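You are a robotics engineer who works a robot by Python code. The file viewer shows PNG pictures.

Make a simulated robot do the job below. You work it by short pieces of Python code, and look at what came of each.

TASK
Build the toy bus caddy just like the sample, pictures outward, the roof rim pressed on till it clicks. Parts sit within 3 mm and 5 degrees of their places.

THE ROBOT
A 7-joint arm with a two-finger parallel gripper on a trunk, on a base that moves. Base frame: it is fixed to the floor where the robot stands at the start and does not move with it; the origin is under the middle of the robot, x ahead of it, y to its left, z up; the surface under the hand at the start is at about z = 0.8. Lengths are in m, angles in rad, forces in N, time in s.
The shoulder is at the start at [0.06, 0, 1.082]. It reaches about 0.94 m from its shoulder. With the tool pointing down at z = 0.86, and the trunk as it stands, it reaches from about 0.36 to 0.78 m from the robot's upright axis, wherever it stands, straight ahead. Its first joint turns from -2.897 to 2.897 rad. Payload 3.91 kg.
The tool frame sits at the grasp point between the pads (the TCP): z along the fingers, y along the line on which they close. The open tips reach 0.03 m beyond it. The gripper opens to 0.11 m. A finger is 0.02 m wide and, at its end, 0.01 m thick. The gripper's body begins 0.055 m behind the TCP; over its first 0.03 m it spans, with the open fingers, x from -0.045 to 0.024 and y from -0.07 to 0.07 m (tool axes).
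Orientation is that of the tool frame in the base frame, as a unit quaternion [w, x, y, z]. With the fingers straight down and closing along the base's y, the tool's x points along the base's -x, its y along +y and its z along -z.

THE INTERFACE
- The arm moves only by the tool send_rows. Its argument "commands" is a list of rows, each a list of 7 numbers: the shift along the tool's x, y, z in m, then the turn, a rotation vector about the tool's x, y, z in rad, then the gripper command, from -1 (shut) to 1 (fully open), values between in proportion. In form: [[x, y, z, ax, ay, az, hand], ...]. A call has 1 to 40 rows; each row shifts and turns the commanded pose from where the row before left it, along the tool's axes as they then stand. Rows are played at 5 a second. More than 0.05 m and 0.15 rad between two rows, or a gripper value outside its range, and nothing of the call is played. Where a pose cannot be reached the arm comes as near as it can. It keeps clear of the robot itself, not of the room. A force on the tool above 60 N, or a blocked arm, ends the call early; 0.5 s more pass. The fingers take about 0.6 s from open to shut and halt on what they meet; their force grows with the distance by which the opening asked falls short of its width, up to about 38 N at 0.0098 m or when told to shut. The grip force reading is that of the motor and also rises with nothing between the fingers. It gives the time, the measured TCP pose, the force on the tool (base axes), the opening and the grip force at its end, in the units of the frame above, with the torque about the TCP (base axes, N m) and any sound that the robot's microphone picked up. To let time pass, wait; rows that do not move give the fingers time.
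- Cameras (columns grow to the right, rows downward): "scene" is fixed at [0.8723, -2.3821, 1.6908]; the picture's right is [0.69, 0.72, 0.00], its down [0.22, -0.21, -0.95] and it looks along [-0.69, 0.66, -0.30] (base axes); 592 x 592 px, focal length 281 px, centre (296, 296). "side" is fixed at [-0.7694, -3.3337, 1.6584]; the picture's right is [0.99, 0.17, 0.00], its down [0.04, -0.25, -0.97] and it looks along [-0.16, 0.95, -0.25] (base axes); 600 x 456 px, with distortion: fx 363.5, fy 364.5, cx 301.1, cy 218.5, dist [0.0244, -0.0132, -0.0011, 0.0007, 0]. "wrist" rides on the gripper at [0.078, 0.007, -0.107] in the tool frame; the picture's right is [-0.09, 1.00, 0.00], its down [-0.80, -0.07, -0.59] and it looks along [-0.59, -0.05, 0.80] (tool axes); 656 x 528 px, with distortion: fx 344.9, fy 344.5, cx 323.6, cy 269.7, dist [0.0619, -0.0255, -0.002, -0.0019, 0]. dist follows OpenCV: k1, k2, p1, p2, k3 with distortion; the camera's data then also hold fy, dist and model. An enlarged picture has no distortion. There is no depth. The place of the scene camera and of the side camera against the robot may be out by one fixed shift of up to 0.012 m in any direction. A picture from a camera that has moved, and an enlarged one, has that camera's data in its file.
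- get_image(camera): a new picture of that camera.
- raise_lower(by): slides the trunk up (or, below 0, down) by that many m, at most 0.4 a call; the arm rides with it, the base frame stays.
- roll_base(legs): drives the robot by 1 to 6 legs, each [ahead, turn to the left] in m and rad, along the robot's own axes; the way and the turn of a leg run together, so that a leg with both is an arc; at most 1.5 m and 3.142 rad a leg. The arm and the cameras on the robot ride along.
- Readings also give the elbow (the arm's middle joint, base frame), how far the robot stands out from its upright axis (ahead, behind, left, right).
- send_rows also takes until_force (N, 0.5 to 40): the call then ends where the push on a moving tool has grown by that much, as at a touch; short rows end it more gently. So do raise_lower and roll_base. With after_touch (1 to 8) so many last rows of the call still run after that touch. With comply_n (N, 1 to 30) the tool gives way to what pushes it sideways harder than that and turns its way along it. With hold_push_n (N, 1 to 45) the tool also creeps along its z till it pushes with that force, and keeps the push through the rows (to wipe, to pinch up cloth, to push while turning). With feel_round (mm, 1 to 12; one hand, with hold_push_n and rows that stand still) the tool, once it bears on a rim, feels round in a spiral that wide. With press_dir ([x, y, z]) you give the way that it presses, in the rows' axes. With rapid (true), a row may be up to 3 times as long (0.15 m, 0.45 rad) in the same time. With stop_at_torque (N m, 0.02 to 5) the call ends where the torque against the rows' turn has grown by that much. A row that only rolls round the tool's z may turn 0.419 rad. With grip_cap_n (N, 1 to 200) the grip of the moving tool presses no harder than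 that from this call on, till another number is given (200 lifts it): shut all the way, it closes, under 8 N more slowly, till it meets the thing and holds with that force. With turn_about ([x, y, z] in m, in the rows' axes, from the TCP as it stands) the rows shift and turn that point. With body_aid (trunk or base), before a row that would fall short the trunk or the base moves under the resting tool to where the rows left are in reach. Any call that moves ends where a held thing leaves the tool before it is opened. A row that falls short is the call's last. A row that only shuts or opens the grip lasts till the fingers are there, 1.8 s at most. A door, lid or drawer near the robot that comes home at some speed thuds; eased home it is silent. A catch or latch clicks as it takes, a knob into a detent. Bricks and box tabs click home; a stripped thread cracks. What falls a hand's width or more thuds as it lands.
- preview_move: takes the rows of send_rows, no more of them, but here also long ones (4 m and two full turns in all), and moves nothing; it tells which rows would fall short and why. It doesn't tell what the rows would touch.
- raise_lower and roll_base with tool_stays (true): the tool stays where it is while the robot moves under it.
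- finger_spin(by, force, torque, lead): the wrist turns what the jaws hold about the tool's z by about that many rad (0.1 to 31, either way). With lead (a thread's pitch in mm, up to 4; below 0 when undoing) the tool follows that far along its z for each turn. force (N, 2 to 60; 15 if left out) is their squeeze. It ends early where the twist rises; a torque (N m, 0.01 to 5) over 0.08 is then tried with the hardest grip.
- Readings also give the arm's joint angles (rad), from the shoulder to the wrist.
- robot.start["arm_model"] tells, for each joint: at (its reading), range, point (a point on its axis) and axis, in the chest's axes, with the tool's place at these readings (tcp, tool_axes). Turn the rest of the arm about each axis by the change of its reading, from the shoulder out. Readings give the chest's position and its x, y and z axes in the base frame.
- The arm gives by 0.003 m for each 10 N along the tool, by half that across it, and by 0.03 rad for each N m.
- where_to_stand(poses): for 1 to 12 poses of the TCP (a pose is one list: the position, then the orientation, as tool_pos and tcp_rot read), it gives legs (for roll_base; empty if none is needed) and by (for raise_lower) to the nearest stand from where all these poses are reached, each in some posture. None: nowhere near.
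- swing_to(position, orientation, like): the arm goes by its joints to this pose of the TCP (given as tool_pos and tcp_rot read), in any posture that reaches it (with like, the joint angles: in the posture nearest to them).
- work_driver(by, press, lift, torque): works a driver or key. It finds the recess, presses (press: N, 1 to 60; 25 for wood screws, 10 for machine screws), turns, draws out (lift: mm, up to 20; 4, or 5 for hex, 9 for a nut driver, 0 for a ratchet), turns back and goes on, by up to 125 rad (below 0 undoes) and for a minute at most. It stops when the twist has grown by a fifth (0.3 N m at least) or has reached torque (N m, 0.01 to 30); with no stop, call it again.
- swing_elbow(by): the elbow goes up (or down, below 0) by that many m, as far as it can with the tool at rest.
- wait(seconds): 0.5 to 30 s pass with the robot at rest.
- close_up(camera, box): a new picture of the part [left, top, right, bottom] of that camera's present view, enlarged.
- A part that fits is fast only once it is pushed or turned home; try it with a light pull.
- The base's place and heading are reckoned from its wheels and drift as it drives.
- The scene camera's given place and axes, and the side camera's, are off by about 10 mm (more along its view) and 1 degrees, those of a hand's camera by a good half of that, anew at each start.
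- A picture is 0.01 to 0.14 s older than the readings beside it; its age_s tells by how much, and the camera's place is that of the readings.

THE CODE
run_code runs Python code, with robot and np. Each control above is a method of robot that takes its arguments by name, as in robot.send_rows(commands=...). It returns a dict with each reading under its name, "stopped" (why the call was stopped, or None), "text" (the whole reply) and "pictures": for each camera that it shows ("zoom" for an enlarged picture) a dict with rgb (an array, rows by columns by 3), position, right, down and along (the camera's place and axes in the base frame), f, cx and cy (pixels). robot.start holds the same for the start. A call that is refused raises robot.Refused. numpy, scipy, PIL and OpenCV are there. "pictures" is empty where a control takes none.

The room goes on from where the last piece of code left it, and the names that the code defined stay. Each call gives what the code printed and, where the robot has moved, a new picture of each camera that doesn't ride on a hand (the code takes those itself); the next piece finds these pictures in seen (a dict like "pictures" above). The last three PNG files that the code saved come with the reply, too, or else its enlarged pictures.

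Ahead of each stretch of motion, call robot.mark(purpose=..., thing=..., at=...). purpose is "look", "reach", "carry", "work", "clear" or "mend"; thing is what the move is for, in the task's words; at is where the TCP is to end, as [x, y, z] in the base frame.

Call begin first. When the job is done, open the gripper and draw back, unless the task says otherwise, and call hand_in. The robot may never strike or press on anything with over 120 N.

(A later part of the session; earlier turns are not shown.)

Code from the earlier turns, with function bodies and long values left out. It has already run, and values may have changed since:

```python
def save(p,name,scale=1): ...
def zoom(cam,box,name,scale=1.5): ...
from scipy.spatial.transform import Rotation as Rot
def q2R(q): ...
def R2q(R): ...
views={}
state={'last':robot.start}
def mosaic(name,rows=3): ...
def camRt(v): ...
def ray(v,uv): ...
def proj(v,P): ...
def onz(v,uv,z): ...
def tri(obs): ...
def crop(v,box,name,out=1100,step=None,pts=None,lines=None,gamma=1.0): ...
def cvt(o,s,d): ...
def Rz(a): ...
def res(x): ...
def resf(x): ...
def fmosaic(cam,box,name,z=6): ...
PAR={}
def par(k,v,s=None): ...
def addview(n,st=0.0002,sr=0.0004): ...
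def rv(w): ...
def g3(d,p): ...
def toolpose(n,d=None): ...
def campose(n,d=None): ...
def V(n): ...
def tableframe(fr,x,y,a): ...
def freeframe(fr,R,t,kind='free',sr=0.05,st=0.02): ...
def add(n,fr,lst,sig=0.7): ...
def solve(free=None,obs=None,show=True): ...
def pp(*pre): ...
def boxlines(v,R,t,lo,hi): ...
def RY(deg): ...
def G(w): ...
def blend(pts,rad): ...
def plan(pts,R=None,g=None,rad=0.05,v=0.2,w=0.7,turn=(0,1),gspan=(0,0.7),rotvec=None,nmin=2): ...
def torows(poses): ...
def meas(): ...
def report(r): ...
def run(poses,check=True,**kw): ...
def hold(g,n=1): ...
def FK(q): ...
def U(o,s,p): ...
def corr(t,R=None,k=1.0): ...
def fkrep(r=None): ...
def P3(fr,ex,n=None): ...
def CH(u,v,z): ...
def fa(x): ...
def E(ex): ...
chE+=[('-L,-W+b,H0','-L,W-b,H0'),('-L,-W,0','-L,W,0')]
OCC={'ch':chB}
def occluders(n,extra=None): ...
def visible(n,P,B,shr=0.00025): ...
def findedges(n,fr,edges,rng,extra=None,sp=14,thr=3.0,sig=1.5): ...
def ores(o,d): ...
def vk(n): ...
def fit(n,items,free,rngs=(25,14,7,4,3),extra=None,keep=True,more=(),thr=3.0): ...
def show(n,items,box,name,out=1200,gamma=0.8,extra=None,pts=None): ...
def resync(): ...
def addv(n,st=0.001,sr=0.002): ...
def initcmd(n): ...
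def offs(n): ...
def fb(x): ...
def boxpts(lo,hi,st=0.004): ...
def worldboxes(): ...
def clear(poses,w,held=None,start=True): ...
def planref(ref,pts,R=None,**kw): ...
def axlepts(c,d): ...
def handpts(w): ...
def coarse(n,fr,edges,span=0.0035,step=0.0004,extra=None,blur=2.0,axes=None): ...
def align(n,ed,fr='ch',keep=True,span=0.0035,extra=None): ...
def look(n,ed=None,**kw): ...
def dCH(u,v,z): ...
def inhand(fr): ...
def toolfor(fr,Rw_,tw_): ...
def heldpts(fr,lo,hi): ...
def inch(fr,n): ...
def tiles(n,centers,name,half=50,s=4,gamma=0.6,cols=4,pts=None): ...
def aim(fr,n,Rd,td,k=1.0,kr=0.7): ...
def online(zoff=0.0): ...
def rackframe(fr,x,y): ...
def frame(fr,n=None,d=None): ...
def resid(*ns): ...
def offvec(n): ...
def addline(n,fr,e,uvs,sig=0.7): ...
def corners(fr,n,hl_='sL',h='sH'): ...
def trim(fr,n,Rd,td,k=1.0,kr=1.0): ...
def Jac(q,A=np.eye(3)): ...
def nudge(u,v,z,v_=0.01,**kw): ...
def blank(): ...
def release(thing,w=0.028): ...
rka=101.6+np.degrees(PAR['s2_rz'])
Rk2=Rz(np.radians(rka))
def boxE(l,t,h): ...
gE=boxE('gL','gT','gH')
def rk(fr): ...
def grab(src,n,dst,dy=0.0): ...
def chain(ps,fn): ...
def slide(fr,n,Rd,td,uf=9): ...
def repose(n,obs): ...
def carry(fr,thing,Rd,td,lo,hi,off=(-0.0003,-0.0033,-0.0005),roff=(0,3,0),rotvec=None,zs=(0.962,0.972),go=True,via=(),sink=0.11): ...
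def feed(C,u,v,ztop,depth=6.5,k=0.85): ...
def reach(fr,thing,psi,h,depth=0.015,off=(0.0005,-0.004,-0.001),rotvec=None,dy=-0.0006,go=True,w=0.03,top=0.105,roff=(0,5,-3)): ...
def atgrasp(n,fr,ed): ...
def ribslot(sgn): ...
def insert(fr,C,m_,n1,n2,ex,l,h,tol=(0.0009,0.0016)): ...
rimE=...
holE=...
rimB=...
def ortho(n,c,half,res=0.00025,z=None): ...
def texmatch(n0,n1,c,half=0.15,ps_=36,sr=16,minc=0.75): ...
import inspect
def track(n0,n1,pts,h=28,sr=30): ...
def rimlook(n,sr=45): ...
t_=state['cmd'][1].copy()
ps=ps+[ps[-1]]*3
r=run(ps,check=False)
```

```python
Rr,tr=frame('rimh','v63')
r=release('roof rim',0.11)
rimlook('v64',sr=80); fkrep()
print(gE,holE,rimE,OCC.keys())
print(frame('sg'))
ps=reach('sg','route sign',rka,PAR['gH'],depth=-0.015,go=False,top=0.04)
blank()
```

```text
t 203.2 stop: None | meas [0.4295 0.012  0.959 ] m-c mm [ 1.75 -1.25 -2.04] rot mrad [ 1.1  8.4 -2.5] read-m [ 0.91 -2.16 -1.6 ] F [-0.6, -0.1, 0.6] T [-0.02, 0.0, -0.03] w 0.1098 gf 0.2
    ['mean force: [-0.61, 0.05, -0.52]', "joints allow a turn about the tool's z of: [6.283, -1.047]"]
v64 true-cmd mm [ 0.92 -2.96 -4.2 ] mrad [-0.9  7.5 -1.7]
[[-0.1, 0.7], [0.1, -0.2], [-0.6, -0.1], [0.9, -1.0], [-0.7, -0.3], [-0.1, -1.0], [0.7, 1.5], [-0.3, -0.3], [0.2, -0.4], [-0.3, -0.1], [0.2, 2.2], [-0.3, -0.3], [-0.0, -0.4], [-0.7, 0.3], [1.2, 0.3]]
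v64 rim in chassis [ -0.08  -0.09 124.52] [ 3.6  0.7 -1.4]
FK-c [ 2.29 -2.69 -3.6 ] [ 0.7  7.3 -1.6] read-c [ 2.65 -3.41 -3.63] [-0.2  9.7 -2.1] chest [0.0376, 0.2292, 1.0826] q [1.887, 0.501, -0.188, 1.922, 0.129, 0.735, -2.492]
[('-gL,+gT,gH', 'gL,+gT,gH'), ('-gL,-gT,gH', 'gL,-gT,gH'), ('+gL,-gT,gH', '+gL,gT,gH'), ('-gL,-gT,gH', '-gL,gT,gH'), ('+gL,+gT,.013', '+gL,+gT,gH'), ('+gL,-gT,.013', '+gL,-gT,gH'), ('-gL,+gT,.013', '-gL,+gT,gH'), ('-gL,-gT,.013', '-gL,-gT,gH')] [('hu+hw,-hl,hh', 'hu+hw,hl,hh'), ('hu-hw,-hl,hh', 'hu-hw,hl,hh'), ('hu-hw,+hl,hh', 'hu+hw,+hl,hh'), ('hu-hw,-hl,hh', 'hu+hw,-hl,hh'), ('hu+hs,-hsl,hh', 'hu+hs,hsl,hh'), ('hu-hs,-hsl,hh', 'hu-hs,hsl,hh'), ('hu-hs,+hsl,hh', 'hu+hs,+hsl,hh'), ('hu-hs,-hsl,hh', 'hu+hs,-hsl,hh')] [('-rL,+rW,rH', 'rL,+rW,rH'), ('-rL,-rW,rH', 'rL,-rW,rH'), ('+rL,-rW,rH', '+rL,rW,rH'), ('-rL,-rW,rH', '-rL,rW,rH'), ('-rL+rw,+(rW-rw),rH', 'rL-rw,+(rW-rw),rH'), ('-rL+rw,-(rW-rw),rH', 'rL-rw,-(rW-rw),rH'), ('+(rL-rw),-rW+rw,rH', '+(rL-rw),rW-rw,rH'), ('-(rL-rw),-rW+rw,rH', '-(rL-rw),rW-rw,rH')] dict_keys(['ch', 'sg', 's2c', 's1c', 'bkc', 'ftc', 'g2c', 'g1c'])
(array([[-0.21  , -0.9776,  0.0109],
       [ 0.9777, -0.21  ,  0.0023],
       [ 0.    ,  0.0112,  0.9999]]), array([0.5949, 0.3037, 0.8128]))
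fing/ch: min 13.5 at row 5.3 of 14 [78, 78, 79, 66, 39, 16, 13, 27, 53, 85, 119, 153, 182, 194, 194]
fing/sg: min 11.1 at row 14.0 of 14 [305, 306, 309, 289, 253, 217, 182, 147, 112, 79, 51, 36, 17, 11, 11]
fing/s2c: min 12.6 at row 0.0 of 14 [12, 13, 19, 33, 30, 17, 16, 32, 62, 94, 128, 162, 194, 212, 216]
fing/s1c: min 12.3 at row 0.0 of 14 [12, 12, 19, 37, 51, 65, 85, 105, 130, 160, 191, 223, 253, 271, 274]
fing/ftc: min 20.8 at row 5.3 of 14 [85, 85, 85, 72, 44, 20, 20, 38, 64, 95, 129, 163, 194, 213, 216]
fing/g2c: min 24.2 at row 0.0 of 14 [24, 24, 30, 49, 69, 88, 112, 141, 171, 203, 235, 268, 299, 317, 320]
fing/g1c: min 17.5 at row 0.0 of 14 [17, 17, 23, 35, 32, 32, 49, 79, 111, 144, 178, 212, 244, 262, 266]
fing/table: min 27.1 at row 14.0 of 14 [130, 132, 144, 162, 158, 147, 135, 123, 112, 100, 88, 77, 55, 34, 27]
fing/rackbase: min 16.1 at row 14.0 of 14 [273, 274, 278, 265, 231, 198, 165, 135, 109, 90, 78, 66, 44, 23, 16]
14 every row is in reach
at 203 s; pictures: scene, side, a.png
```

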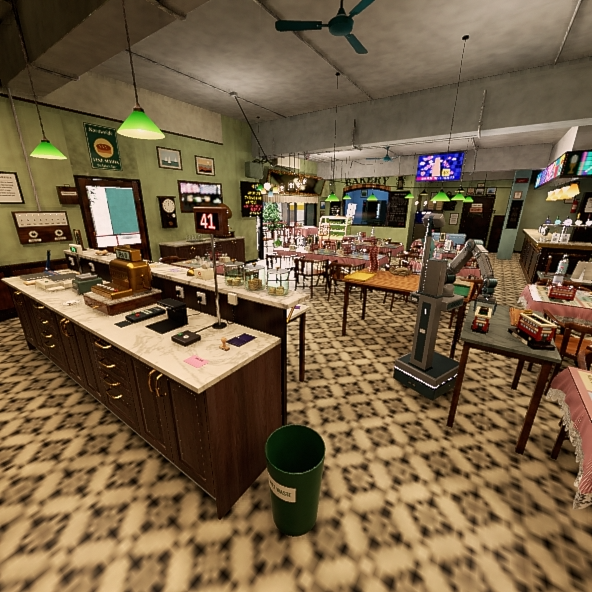

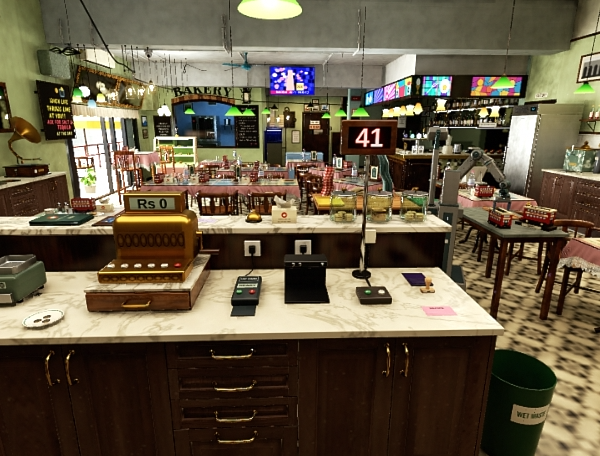

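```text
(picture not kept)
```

```python
Rch_,tch_=frame('ch')
freeframe('rimc',Rch_,CH(0,0,0.1246),'free',sr=0.002,st=0.0004); OCC['rimc']=rimB
off=np.array([0.0005,-0.0035,-0.0018]); tp=frame('sg')[1]+Rk2@np.array([0,-0.0003,PAR['gH']+0.015]); Rp_=rv(-np.array([0,5,-3])*1e-3)@RY(rka); t_=state['cmd'][1]
mid=t_+(tp-off-t_)*0.42; mid[2]=1.012
ps=plan([(t_[0],t_[1],1.012),mid,tp+[0,0,0.06]-off,tp-off],Rp_,G(0.03),rad=[0.035,0.06,0.03],v=0.19,turn=(0.13,0.8),gspan=(0.2,0.6))
clear(ps,0.03); print('--- wide'); clear(ps[:7],0.11)
for p in ps: print(np.round(p[1],4),round(p[2],2))
print(robot.preview_move(commands=torows(ps))['text'])
```

```text
fing/sg: min 12.5 at row 15.0 of 15 [305, 305, 309, 300, 269, 239, 208, 177, 144, 113, 85, 66, 47, 19, 12, 12]
fing/s2c: min 11.6 at row 0.0 of 15 [11, 12, 19, 37, 51, 51, 50, 52, 68, 94, 123, 153, 184, 208, 214, 214]
fing/s1c: min 11.3 at row 0.0 of 15 [11, 11, 18, 39, 59, 75, 94, 112, 134, 159, 185, 214, 244, 266, 273, 273]
fing/g2c: min 24.2 at row 0.0 of 15 [24, 24, 29, 49, 74, 96, 119, 145, 172, 200, 230, 259, 290, 313, 319, 319]
fing/g1c: min 17.5 at row 0.0 of 15 [17, 17, 23, 39, 52, 55, 66, 88, 114, 143, 172, 203, 234, 258, 264, 264]
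fing/rimc: min 4.8 at row 0.0 of 15 [4, 4, 9, 29, 44, 36, 37, 41, 53, 78, 107, 137, 169, 192, 199, 199]
fing/table: min 27.9 at row 15.0 of 15 [130, 132, 144, 166, 180, 181, 176, 167, 153, 138, 122, 107, 88, 56, 35, 27]
fing/rackbase: min 16.8 at row 15.0 of 15 [272, 273, 278, 277, 250, 225, 200, 174, 149, 128, 111, 96, 77, 45, 24, 16]
--- wide
fing/s2c: min 14.8 at row 0.0 of 7 [14, 15, 21, 42, 64, 59, 47, 44]
fing/s1c: min 14.8 at row 0.0 of 7 [14, 15, 20, 37, 51, 54, 64, 77]
fing/g1c: min 26.0 at row 0.0 of 7 [26, 26, 30, 41, 52, 54, 65, 81]
fing/rimc: min 7.2 at row 0.0 of 7 [7, 7, 10, 29, 44, 35, 30, 25]
[0.4277 0.0132 0.9682] 1.0
[0.4285 0.0145 0.9897] 1.0
[0.4402 0.0351 1.0112] 1.0
[0.4579 0.0663 1.012 ] 0.93
[0.4756 0.0975 1.0116] 0.64
[0.4932 0.1285 1.0072] 0.35
[0.5103 0.1586 0.998 ] 0.05
[0.5267 0.1874 0.9842] -0.24
[0.5427 0.2156 0.9687] -0.45
[0.5587 0.2438 0.9532] -0.45
[0.5747 0.272  0.9378] -0.45
[0.5896 0.2983 0.9189] -0.45
[0.5947 0.3072 0.8872] -0.45
[0.5947 0.3072 0.8657] -0.45
[0.5947 0.3072 0.8585] -0.45
every row is in reach
at 203 s; pictures: scene, side
```

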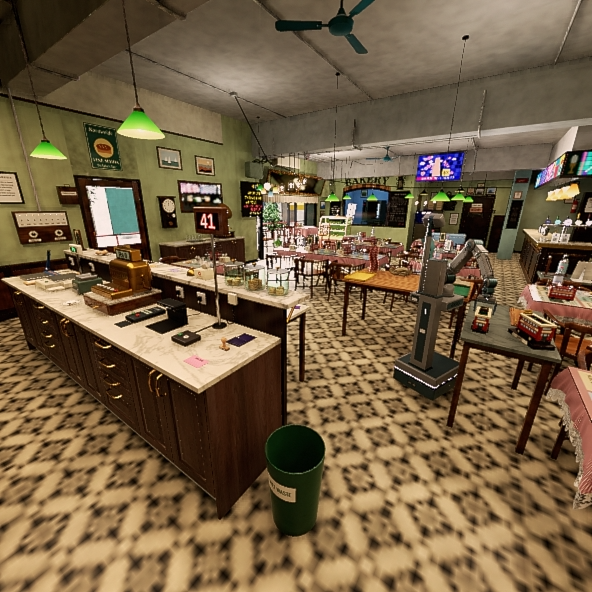

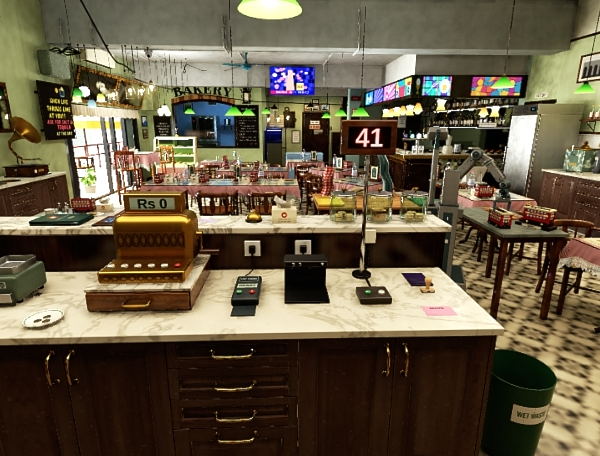

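```python
print(list(worldboxes()), list(handpts(0.03)))
robot.mark(purpose='reach',thing='route sign',at=list(map(float,tp)))
r=run(ps,check=False)
if r['stopped']: resync()
b=atgrasp('v65','sg',gE)
c=proj(V('v65'),frame('sg')[1]+[0,0,0.02])[0]
show('v65',[('sg',gE)],(c[0]-450,c[1]-450,c[0]+450,c[1]+450),'a.png',out=1200)
```

```text
['ch', 'sg', 's2c', 's1c', 'bkc', 'ftc', 'g2c', 'g1c', 'rimc', 'table', 'sample', 'rackbase'] ['fing', 'body', 'cam']
t 206.6 stop: None | meas [0.5946 0.3049 0.857 ] m-c mm [-0.11 -2.36 -1.53] rot mrad [ 4.7  4.2 -4.4] read-m [ 1.62 -0.26 -0.75] F [-0.5, 0.5, 0.2] T [0.0, 0.05, 0.03] w 0.0296 gf 0.0
    ["joints allow a turn about the tool's z of: [5.585, -1.92]"]
v65 sg 66 pts, med 0.88 rms 1.4 | 
v65 true-cmd mm [-0.8  -2.61 -1.9 ] mrad [ 4.7  4.2 -4.4]
TCP in panel frame [ 1.142   0.7895 43.7699] bottom in tool [ 1.333  -0.716  43.7657]
a.png origin 842 463 scale 1.3333
at 207 s; pictures: scene, side, a.png
```

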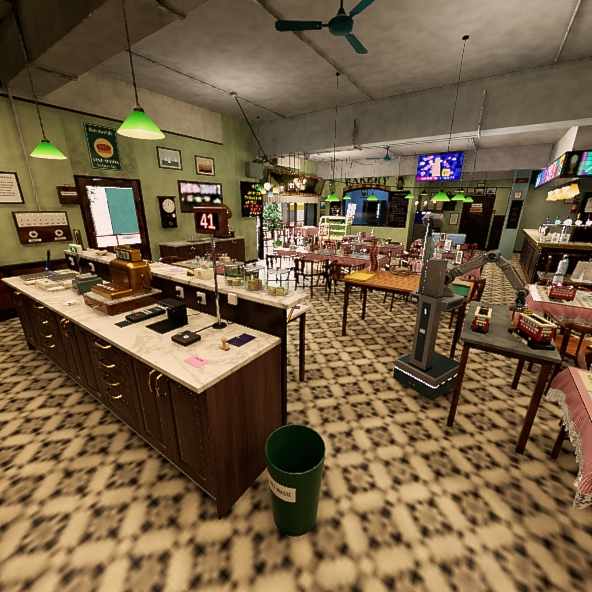

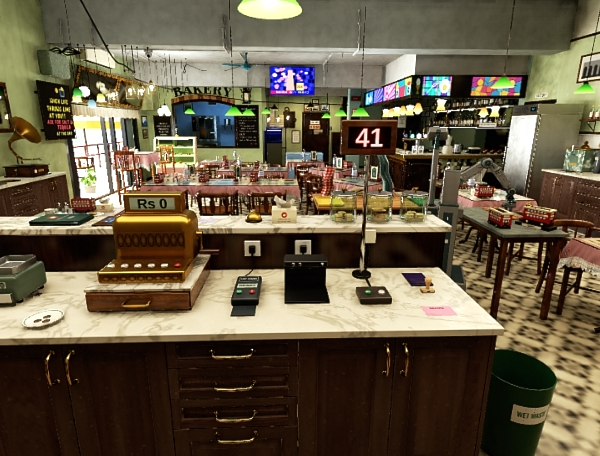

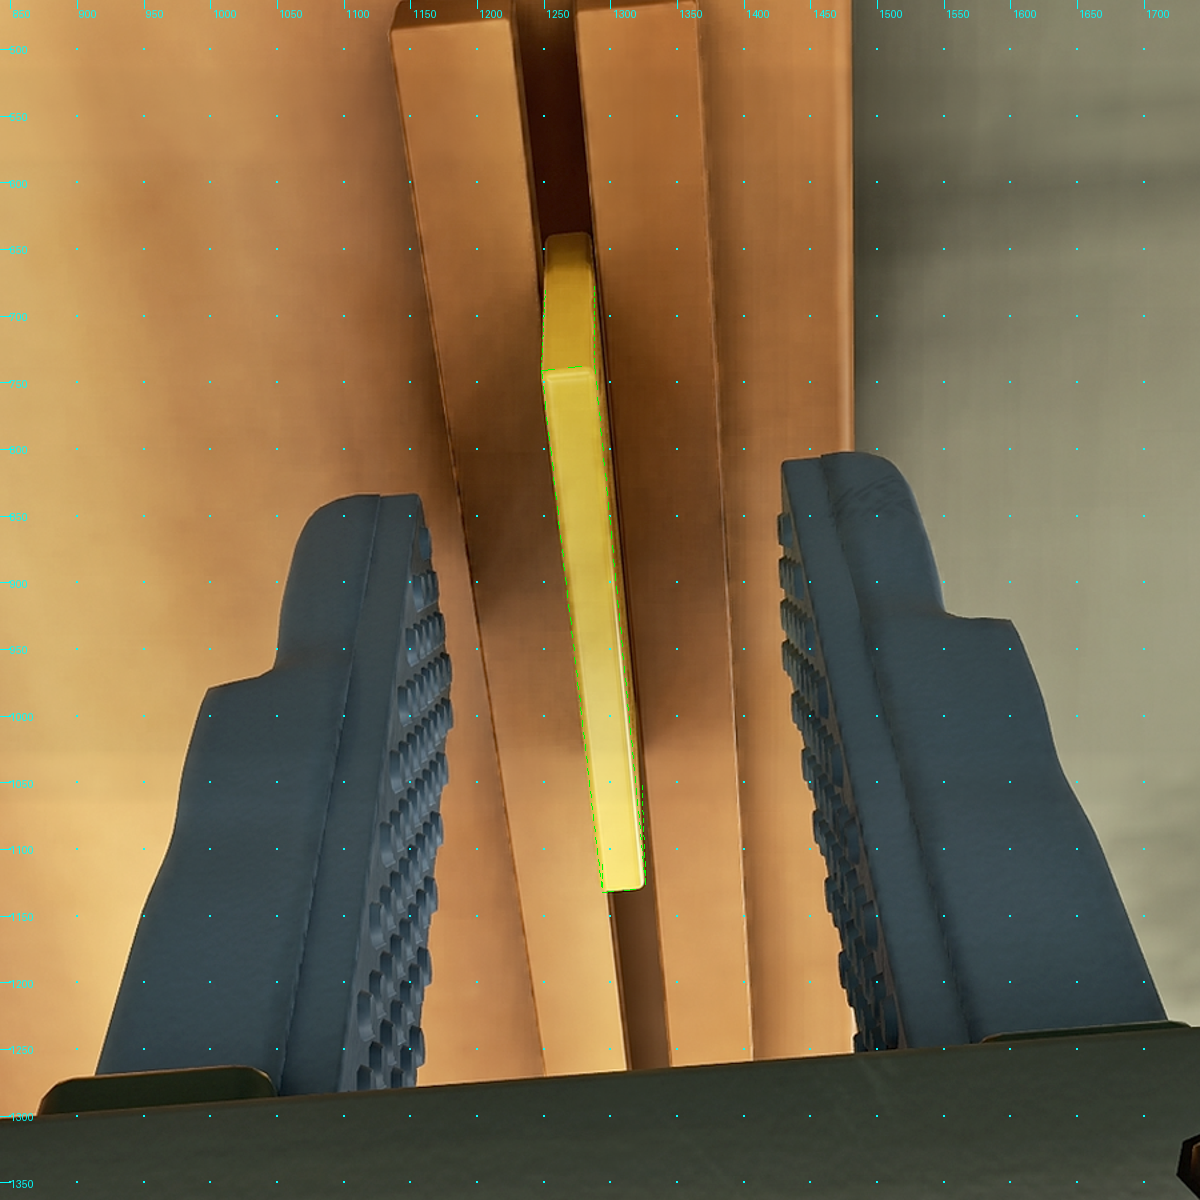

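```python
r=grab('sg','v65','sgh',dy=-0.0006)
mosaic('v66'); addv('v66',0.001,0.001)
sgocc=OCC.pop('sg')
fit('v66',[('sgh',gE)],['sgh_tx','sgh_ty','sgh_tz','sgh_rx','sgh_ry','sgh_rz'],rngs=(6,4,3),extra={'sgh':sgocc})
print(inhand('sgh'))
show('v66',[('sgh',gE)],(c[0]-350,c[1]-350,c[0]+350,c[1]+350),'a.png',out=1000)
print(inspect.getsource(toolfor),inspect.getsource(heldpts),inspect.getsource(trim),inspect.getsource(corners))
```

```text
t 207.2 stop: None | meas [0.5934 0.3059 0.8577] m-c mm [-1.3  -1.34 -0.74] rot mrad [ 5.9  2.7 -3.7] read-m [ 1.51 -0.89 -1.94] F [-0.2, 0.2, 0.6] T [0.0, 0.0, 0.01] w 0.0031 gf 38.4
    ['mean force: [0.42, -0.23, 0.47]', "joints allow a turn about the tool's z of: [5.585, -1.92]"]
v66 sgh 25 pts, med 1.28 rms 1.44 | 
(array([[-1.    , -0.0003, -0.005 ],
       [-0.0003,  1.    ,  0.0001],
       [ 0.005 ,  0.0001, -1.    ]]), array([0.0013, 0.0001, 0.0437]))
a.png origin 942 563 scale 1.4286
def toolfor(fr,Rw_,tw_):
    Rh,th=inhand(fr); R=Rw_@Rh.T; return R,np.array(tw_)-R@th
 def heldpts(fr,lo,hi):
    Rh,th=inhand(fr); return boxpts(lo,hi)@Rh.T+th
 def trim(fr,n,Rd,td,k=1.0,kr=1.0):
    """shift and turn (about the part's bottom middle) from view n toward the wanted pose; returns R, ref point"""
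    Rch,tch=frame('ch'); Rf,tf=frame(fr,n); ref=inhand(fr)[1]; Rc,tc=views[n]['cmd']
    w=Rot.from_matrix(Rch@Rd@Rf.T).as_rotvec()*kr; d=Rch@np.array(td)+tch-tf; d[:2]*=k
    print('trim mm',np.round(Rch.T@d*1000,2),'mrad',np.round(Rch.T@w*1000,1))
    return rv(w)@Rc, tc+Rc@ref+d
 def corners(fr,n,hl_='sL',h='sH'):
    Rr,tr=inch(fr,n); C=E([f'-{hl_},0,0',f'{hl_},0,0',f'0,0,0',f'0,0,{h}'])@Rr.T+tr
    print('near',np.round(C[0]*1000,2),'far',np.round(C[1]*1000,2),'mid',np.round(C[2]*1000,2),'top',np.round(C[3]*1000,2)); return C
at 207 s; pictures: scene, side, a.png
```

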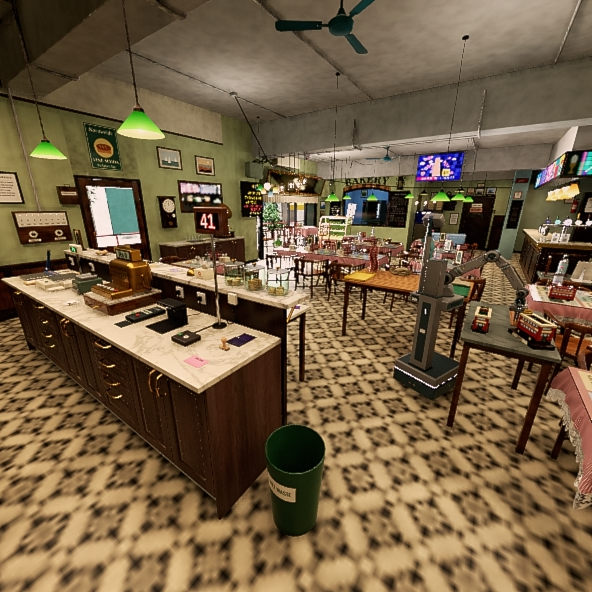

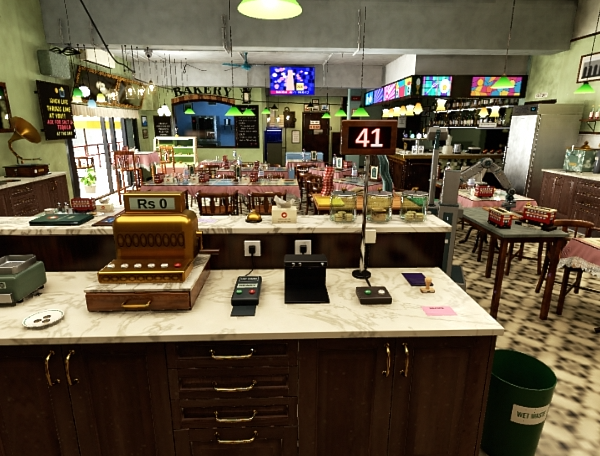

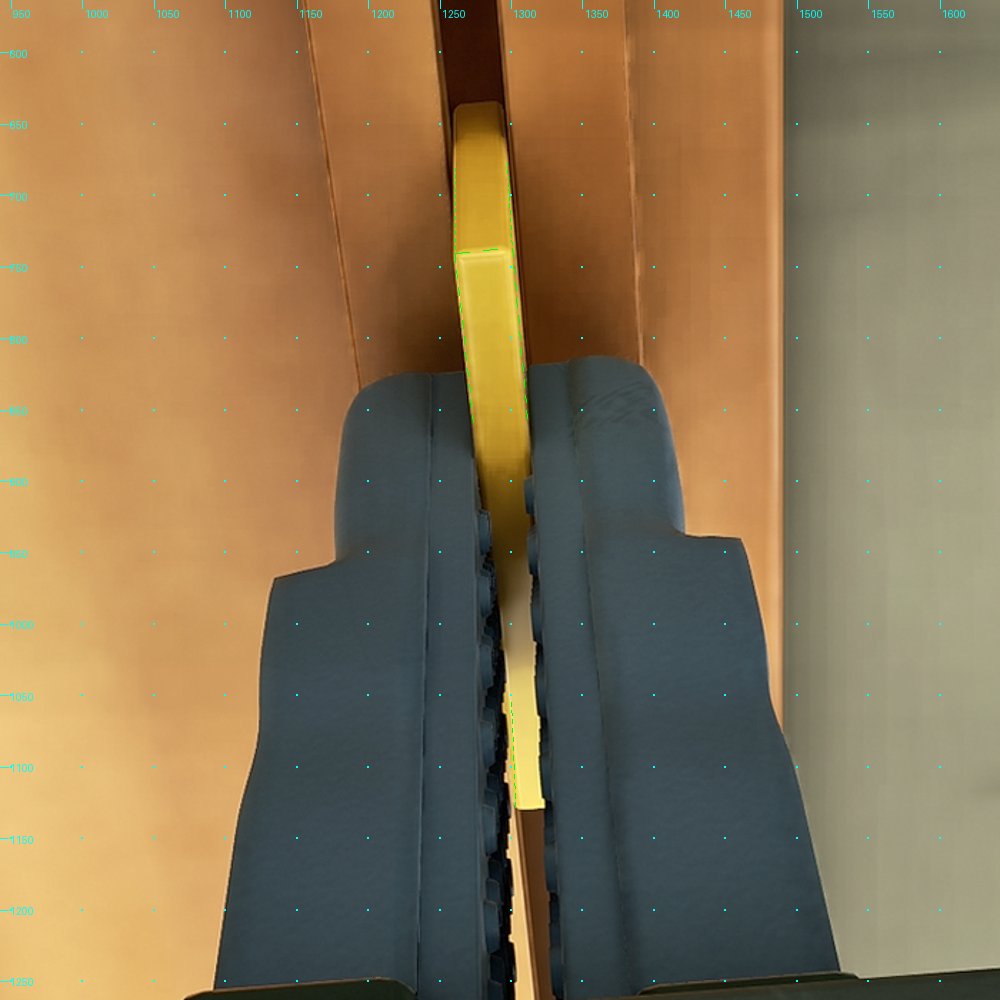

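```python
for n in ['v41','v42','v43','v44','v45','v47','v49','v51','v53','v54','v58']:
    try: offs(n)
    except Exception as e: print(n,'-')
Rd=Rz(-np.pi/2); td=(PAR['hu'],0,0.1246+PAR['hh']+0.005)
off=np.array([0.6,-2.6,-2.0])*1e-3; roff=np.array([0,6,0])
Rg_,tg_=toolfor('sgh',Rch_@Rd,CH(*td)); Rg_=rv(-roff*1e-3)@Rg_
ref=inhand('sgh')[1]; Rs,ts=state['cmd']; p0=ts+Rs@ref; p1=tg_-off+Rg_@ref
ps=planref(ref,[(p0[0],p0[1],0.885),(p0[0]*.35+p1[0]*.65,p0[1]*.35+p1[1]*.65,0.992),(p1[0],p1[1],0.995),p1+[0,0,0.012]],Rg_,rad=[0.04,0.07,0.028],v=0.19,turn=(0.18,0.85))
ps=chain(ps,lambda:planref(ref,[p1],v=0.025))
lo,hi=(-PAR['gL'],-PAR['gT'],0),(PAR['gL'],PAR['gT'],PAR['gH'])
clear(ps,0.004,heldpts('sgh',lo,hi))
for p in ps: print(np.round(p[1],4),round(p[2],2),round(np.degrees(np.arctan2(-p[0][1,0],-p[0][0,0])),1))
print(robot.preview_move(commands=torows(ps))['text'])
```

```text
v41 true-cmd mm [ 0.49 -4.53 -1.29] mrad [ 2.7  3.2 -3.7]
v42 true-cmd mm [ 1.48 -2.6  -1.88] mrad [ 1.9  6.4 -0.3]
v43 true-cmd mm [ 1.53 -3.31 -1.84] mrad [ 2.7  6.2 -0.7]
v44 true-cmd mm [ 0.72 -2.99 -1.16] mrad [ 1.7  3.3 -0.6]
v45 true-cmd mm [ 1.43 -3.24 -1.6 ] mrad [ 2.5  5.8 -0.6]
v47 true-cmd mm [ 1.3  -2.82 -2.29] mrad [-2.3  2.   0.2]
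v49 true-cmd mm [ 1.75 -2.41 -1.49] mrad [-2.5  5.6 -0.3]
v51 true-cmd mm [ 0.66 -3.59 -2.41] mrad [6.1 6.  0.5]
v53 true-cmd mm [ 1.33 -2.63 -1.82] mrad [6.  6.6 1. ]
v54 true-cmd mm [ 0.39 -3.55 -0.34] mrad [5.7 4.5 1.3]
v58 true-cmd mm [ 1.07 -1.66 -2.72] mrad [-0.7  7.4 -1.3]
fing/rimc: min 20.6 at row 23.0 of 23 [209, 209, 209, 201, 179, 164, 151, 138, 125, 113, 100, 88, 79, 73, 68, 62, 58, 40, 32, 31, 28, 24, 21, 20]
fing/table: min 27.9 at row 0.0 of 23 [27, 30, 42, 69, 100, 119, 129, 139, 149, 158, 168, 177, 186, 193, 199, 204, 204, 186, 178, 177, 174, 170, 167, 166]
fing/rackbase: min 16.9 at row 0.0 of 23 [16, 19, 31, 58, 89, 108, 119, 129, 140, 152, 164, 178, 192, 207, 220, 234, 252, 262, 257, 256, 254, 252, 250, 249]
held/ch: min 22.7 at row 23.0 of 23 [206, 206, 206, 207, 184, 165, 148, 131, 115, 101, 89, 79, 72, 69, 68, 66, 60, 41, 34, 33, 30, 26, 23, 22]
held/s2c: min 27.0 at row 23.0 of 23 [225, 225, 225, 217, 193, 175, 157, 140, 125, 111, 99, 89, 82, 77, 75, 71, 62, 45, 38, 37, 34, 30, 27, 27]
held/s1c: min 26.4 at row 23.0 of 23 [289, 289, 289, 281, 257, 238, 220, 202, 186, 170, 155, 142, 129, 116, 104, 86, 65, 44, 37, 36, 33, 29, 27, 26]
held/ftc: min 23.7 at row 23.0 of 23 [226, 226, 226, 218, 194, 176, 158, 141, 125, 111, 98, 88, 79, 74, 71, 68, 61, 43, 35, 34, 31, 27, 24, 23]
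held/rimc: min 6.8 at row 23.0 of 23 [225, 223, 216, 203, 178, 160, 142, 125, 109, 95, 82, 71, 64, 61, 56, 52, 44, 26, 18, 17, 14, 10, 7, 6]
held/table: min 14.1 at row 0.0 of 23 [14, 16, 28, 55, 86, 106, 116, 125, 135, 145, 154, 164, 172, 179, 185, 190, 190, 172, 164, 163, 160, 156, 153, 152]
held/rackbase: min 3.1 at row 0.0 of 23 [3, 5, 17, 44, 75, 95, 105, 115, 126, 138, 150, 163, 175, 188, 201, 217, 236, 247, 242, 241, 240, 237, 235, 235]
[0.5947 0.3072 0.8659] -1.0 102.3
[0.5947 0.3072 0.8883] -1.0 102.3
[0.5893 0.3016 0.9226] -1.0 102.3
[0.574  0.2853 0.9471] -1.0 97.0
[0.5629 0.2735 0.9572] -1.0 89.1
[0.5522 0.262  0.9669] -1.0 81.2
[0.5414 0.2505 0.9766] -1.0 73.3
[0.5307 0.239  0.9863] -1.0 65.5
[0.5199 0.2275 0.9959] -1.0 57.6
[0.5091 0.2158 1.0054] -1.0 49.7
[0.498  0.2039 1.0142] -1.0 41.8
[0.4865 0.1916 1.0219] -1.0 33.9
[0.4746 0.1789 1.0285] -1.0 26.1
[0.4623 0.1658 1.0335] -1.0 18.2
[0.4429 0.1452 1.0373] -1.0 10.9
[0.4187 0.1199 1.0348] -1.0 10.5
[0.4109 0.1117 1.0166] -1.0 10.5
[0.4107 0.1114 1.0092] -1.0 10.5
[0.4107 0.1114 1.0082] -1.0 10.5
[0.4107 0.1114 1.0053] -1.0 10.5
[0.4107 0.1114 1.001 ] -1.0 10.5
[0.4107 0.1114 0.9981] -1.0 10.5
[0.4107 0.1114 0.9972] -1.0 10.5
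every row is in reach
at 207 s; pictures: scene, side
```

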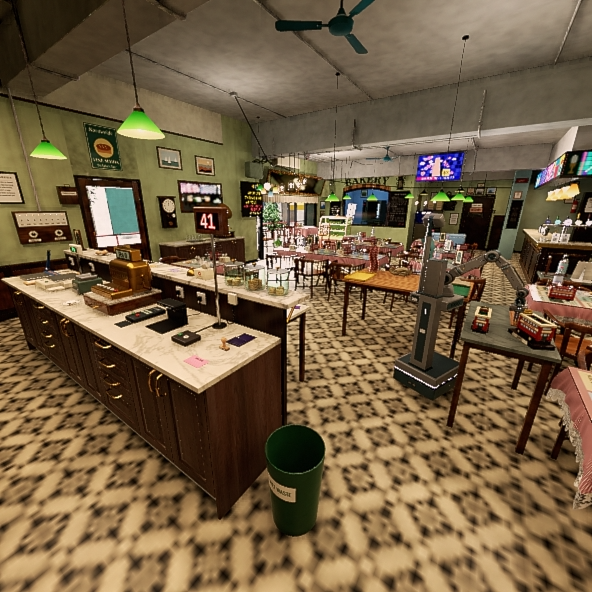

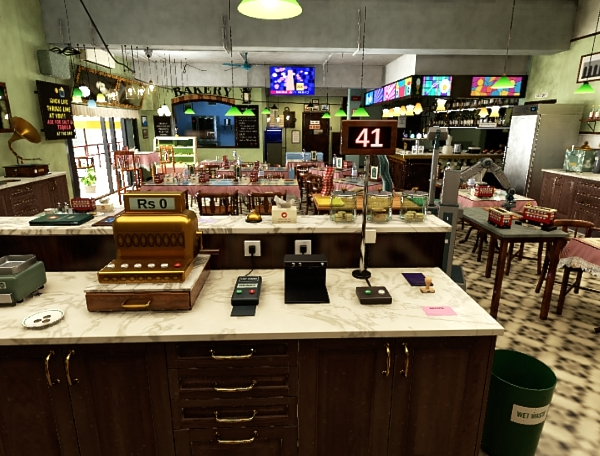

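```python
td=(PAR['hu'],0,0.1246+PAR['hh']+0.006)
off=np.array([1.1,-3.0,-2.0])*1e-3; roff=np.array([2.5,5.5,-0.3])
Rg_,tg_=toolfor('sgh',Rch_@Rd,CH(*td)); Rg_=rv(-roff*1e-3)@Rg_
p1=tg_-off+Rg_@ref
ps=planref(ref,[(p0[0],p0[1],0.885),(p0[0]*.35+p1[0]*.65,p0[1]*.35+p1[1]*.65,0.992),(p1[0],p1[1],0.995),p1],Rg_,rad=[0.04,0.07,0.028],v=0.19,turn=(0.18,0.85))
clear(ps,0.004,heldpts('sgh',lo,hi))
for p in ps[-6:]: print(np.round(p[1],4))
pv=robot.preview_move(commands=torows(ps))['text']; print(pv)
if pv.startswith('every row'):
    robot.mark(purpose='carry',thing='route sign',at=list(map(float,tg_-[0,0,0.015])))
    r=run(ps,check=False)
    if r['stopped']: resync()
    mosaic('v67'); addv('v67',0.001,0.002)
    show('v67',[('sgh',gE),('rimc',rimE+holE)],(500,0,2100,1400),'a.png',out=1500,extra={'sgh':sgocc})
```

```text
fing/rimc: min 21.6 at row 18.0 of 18 [209, 209, 209, 201, 178, 162, 149, 135, 122, 110, 97, 85, 76, 71, 65, 61, 51, 29, 21]
fing/table: min 27.9 at row 0.0 of 18 [27, 30, 42, 69, 100, 121, 131, 141, 151, 161, 171, 180, 189, 196, 201, 205, 196, 175, 167]
fing/rackbase: min 16.9 at row 0.0 of 18 [16, 19, 31, 58, 89, 110, 120, 131, 142, 155, 169, 183, 198, 213, 226, 240, 257, 255, 250]
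held/ch: min 23.6 at row 18.0 of 18 [206, 206, 206, 207, 182, 163, 145, 127, 111, 97, 85, 76, 70, 68, 67, 64, 52, 31, 23]
held/s2c: min 28.2 at row 18.0 of 18 [225, 225, 225, 217, 192, 172, 154, 137, 121, 107, 95, 85, 79, 75, 74, 69, 55, 34, 28]
held/s1c: min 27.2 at row 18.0 of 18 [289, 289, 289, 281, 255, 236, 217, 199, 182, 166, 151, 137, 123, 110, 98, 80, 56, 34, 27]
held/ftc: min 24.8 at row 18.0 of 18 [226, 226, 226, 218, 193, 173, 155, 138, 121, 107, 94, 84, 76, 72, 70, 67, 54, 32, 24]
held/rimc: min 7.9 at row 18.0 of 18 [225, 223, 216, 203, 177, 158, 139, 122, 105, 91, 78, 68, 62, 58, 54, 50, 37, 15, 7]
held/table: min 14.1 at row 0.0 of 18 [14, 16, 29, 55, 86, 107, 117, 127, 137, 147, 157, 167, 175, 182, 188, 191, 183, 161, 153]
held/rackbase: min 3.1 at row 0.0 of 18 [3, 5, 18, 44, 75, 96, 106, 117, 129, 142, 154, 167, 180, 194, 207, 223, 241, 240, 235]
[0.4688 0.1735 1.031 ]
[0.4559 0.1598 1.0353]
[0.4352 0.138  1.0376]
[0.4129 0.1146 1.0276]
[0.4102 0.1118 1.0057]
[0.4102 0.1118 0.9982]
every row is in reach
t 211.3 stop: None | meas [0.4129 0.11   0.9976] m-c mm [ 2.72 -1.86 -0.61] rot mrad [0.8 4.5 2.3] read-m [ 1.59 -0.35 -0.56] F [0.6, -0.1, 0.0] T [0.02, 0.01, 0.0] w 0.0031 gf 38.3
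    ["joints allow a turn about the tool's z of: [4.712, -2.443]"]
a.png origin 500 0 scale 0.9375
at 211 s; pictures: scene, side, a.png
```

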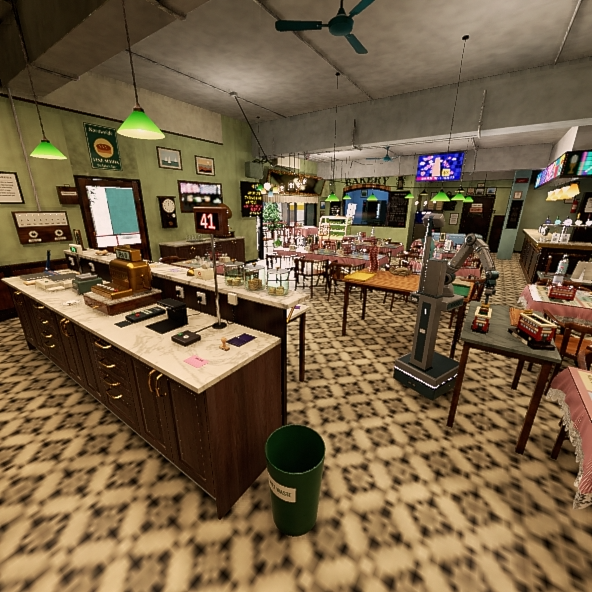

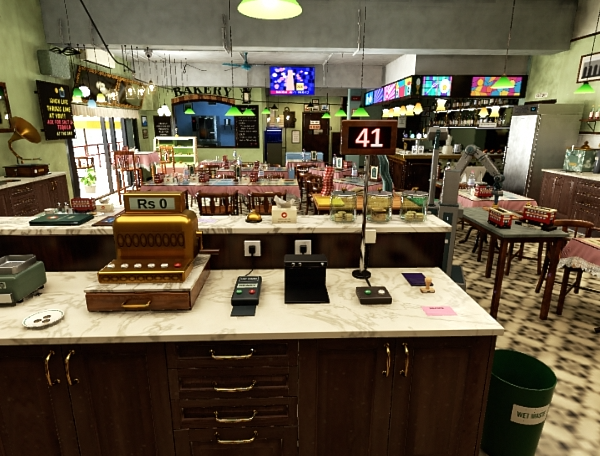

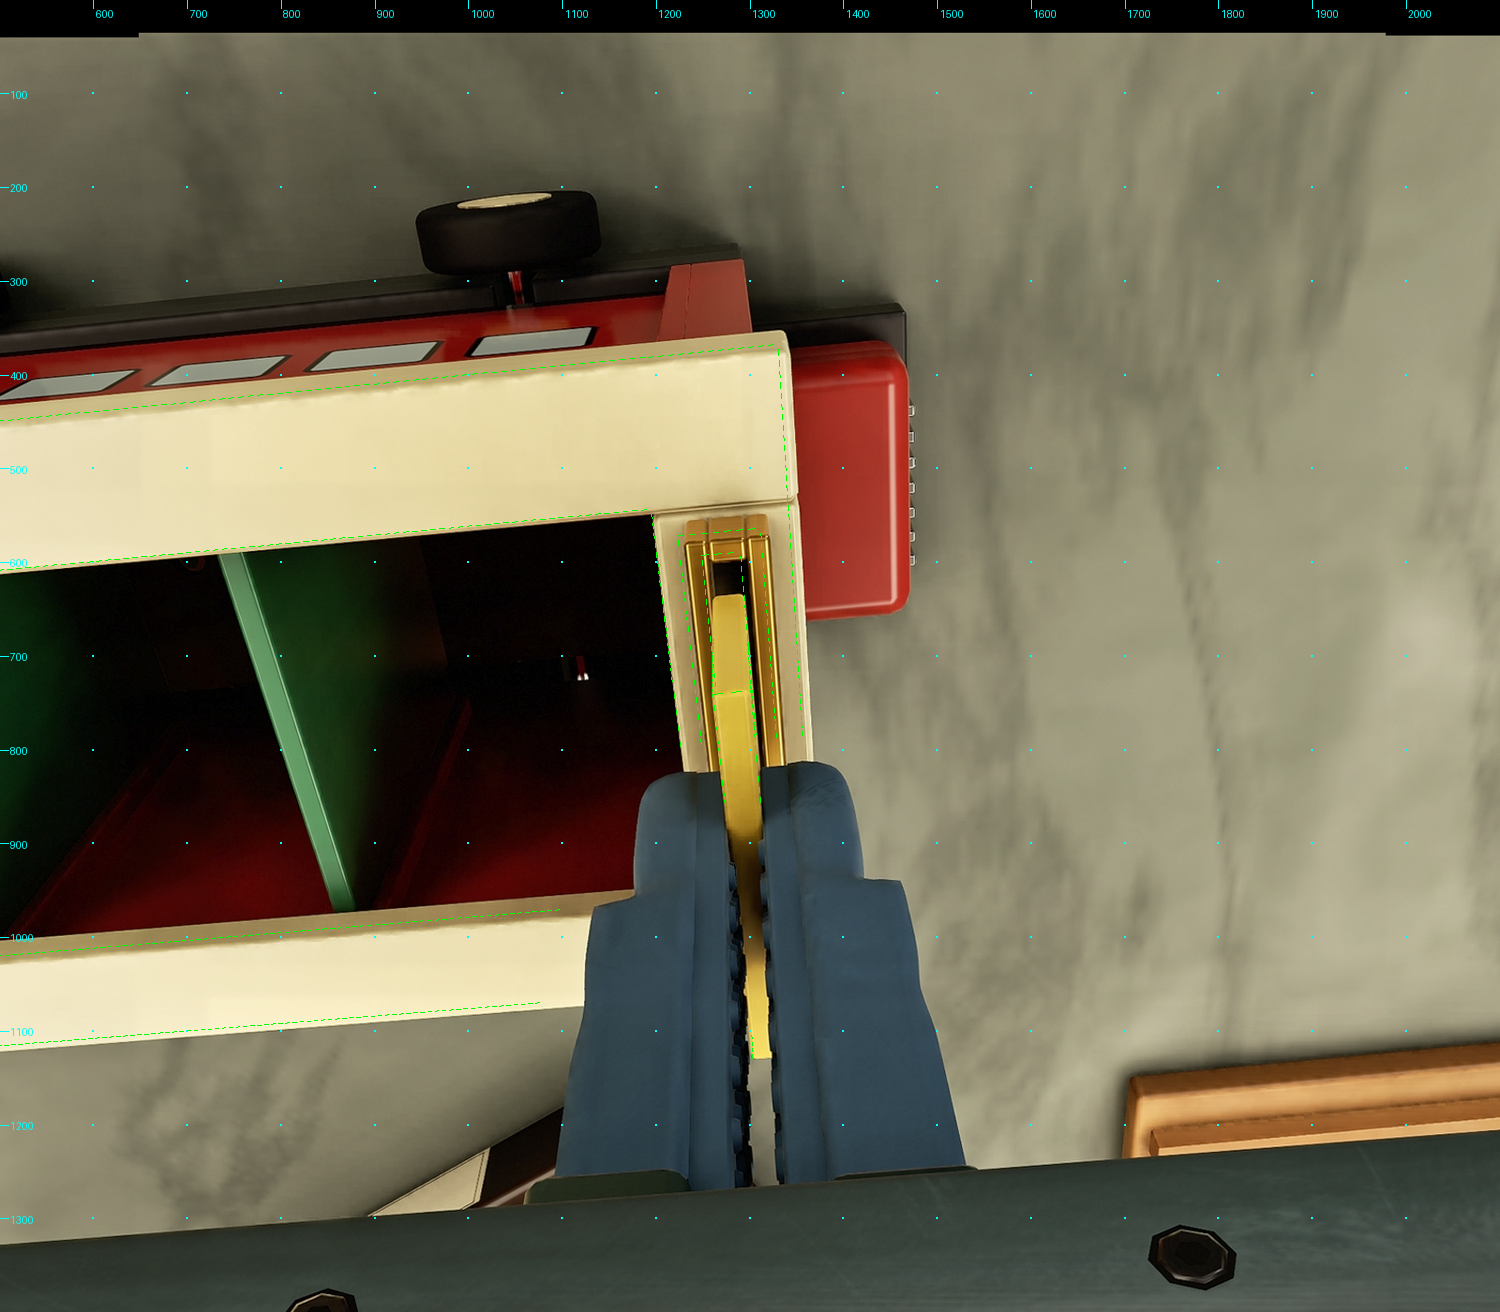

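```python
n='v67'; exs={'sgh':sgocc}
for k,x in zip(vk(n),[-0.0008,-0.0009,-0.001,0,0,0]): PAR[k]=x
fit(n,[('rimc',rimE+holE),('ch',chE)],vk(n),rngs=(6,4,3),extra=exs,keep=False); offs(n)
corners('sgh',n,'gL','gH'); print(Rot.from_matrix(inch('sgh',n)[0]@Rd.T).as_rotvec()*1000)
gEb=gE+[('+gL,-gT,0','+gL,gT,0'),('-gL,-gT,0','-gL,gT,0')]
show(n,[('sgh',gEb),('rimc',rimE+holE)],(1150,500,1450,850),'a.png',out=1300,extra=exs)
crop(views[n],(1150,500,1450,850),'b.png',out=1300,gamma=0.7)
show(n,[('ch',chE),('rimc',rimE+holE)],(50,150,1550,1250),'c.png',out=1500,extra=exs)
```

```text
v67 rimc 146 pts, med 1.29 rms 1.65 | v67 ch 155 pts, med 0.64 rms 0.89 | 
v67 true-cmd mm [ 2.43 -2.95 -2.35] mrad [0.6 2.6 3. ]
near [ 99.07  23.56 151.53] far [ 99.23 -26.41 151.65] mid [ 99.15  -1.42 151.59] top [ 99.22  -1.35 180.46]
[-2.47    2.4057  3.3393]
a.png origin 1150 500 scale 3.7143
b.png origin 1150 500 scale 3.7143
c.png origin 50 150 scale 1.0
at 211 s; pictures: a.png, b.png, c.png
```

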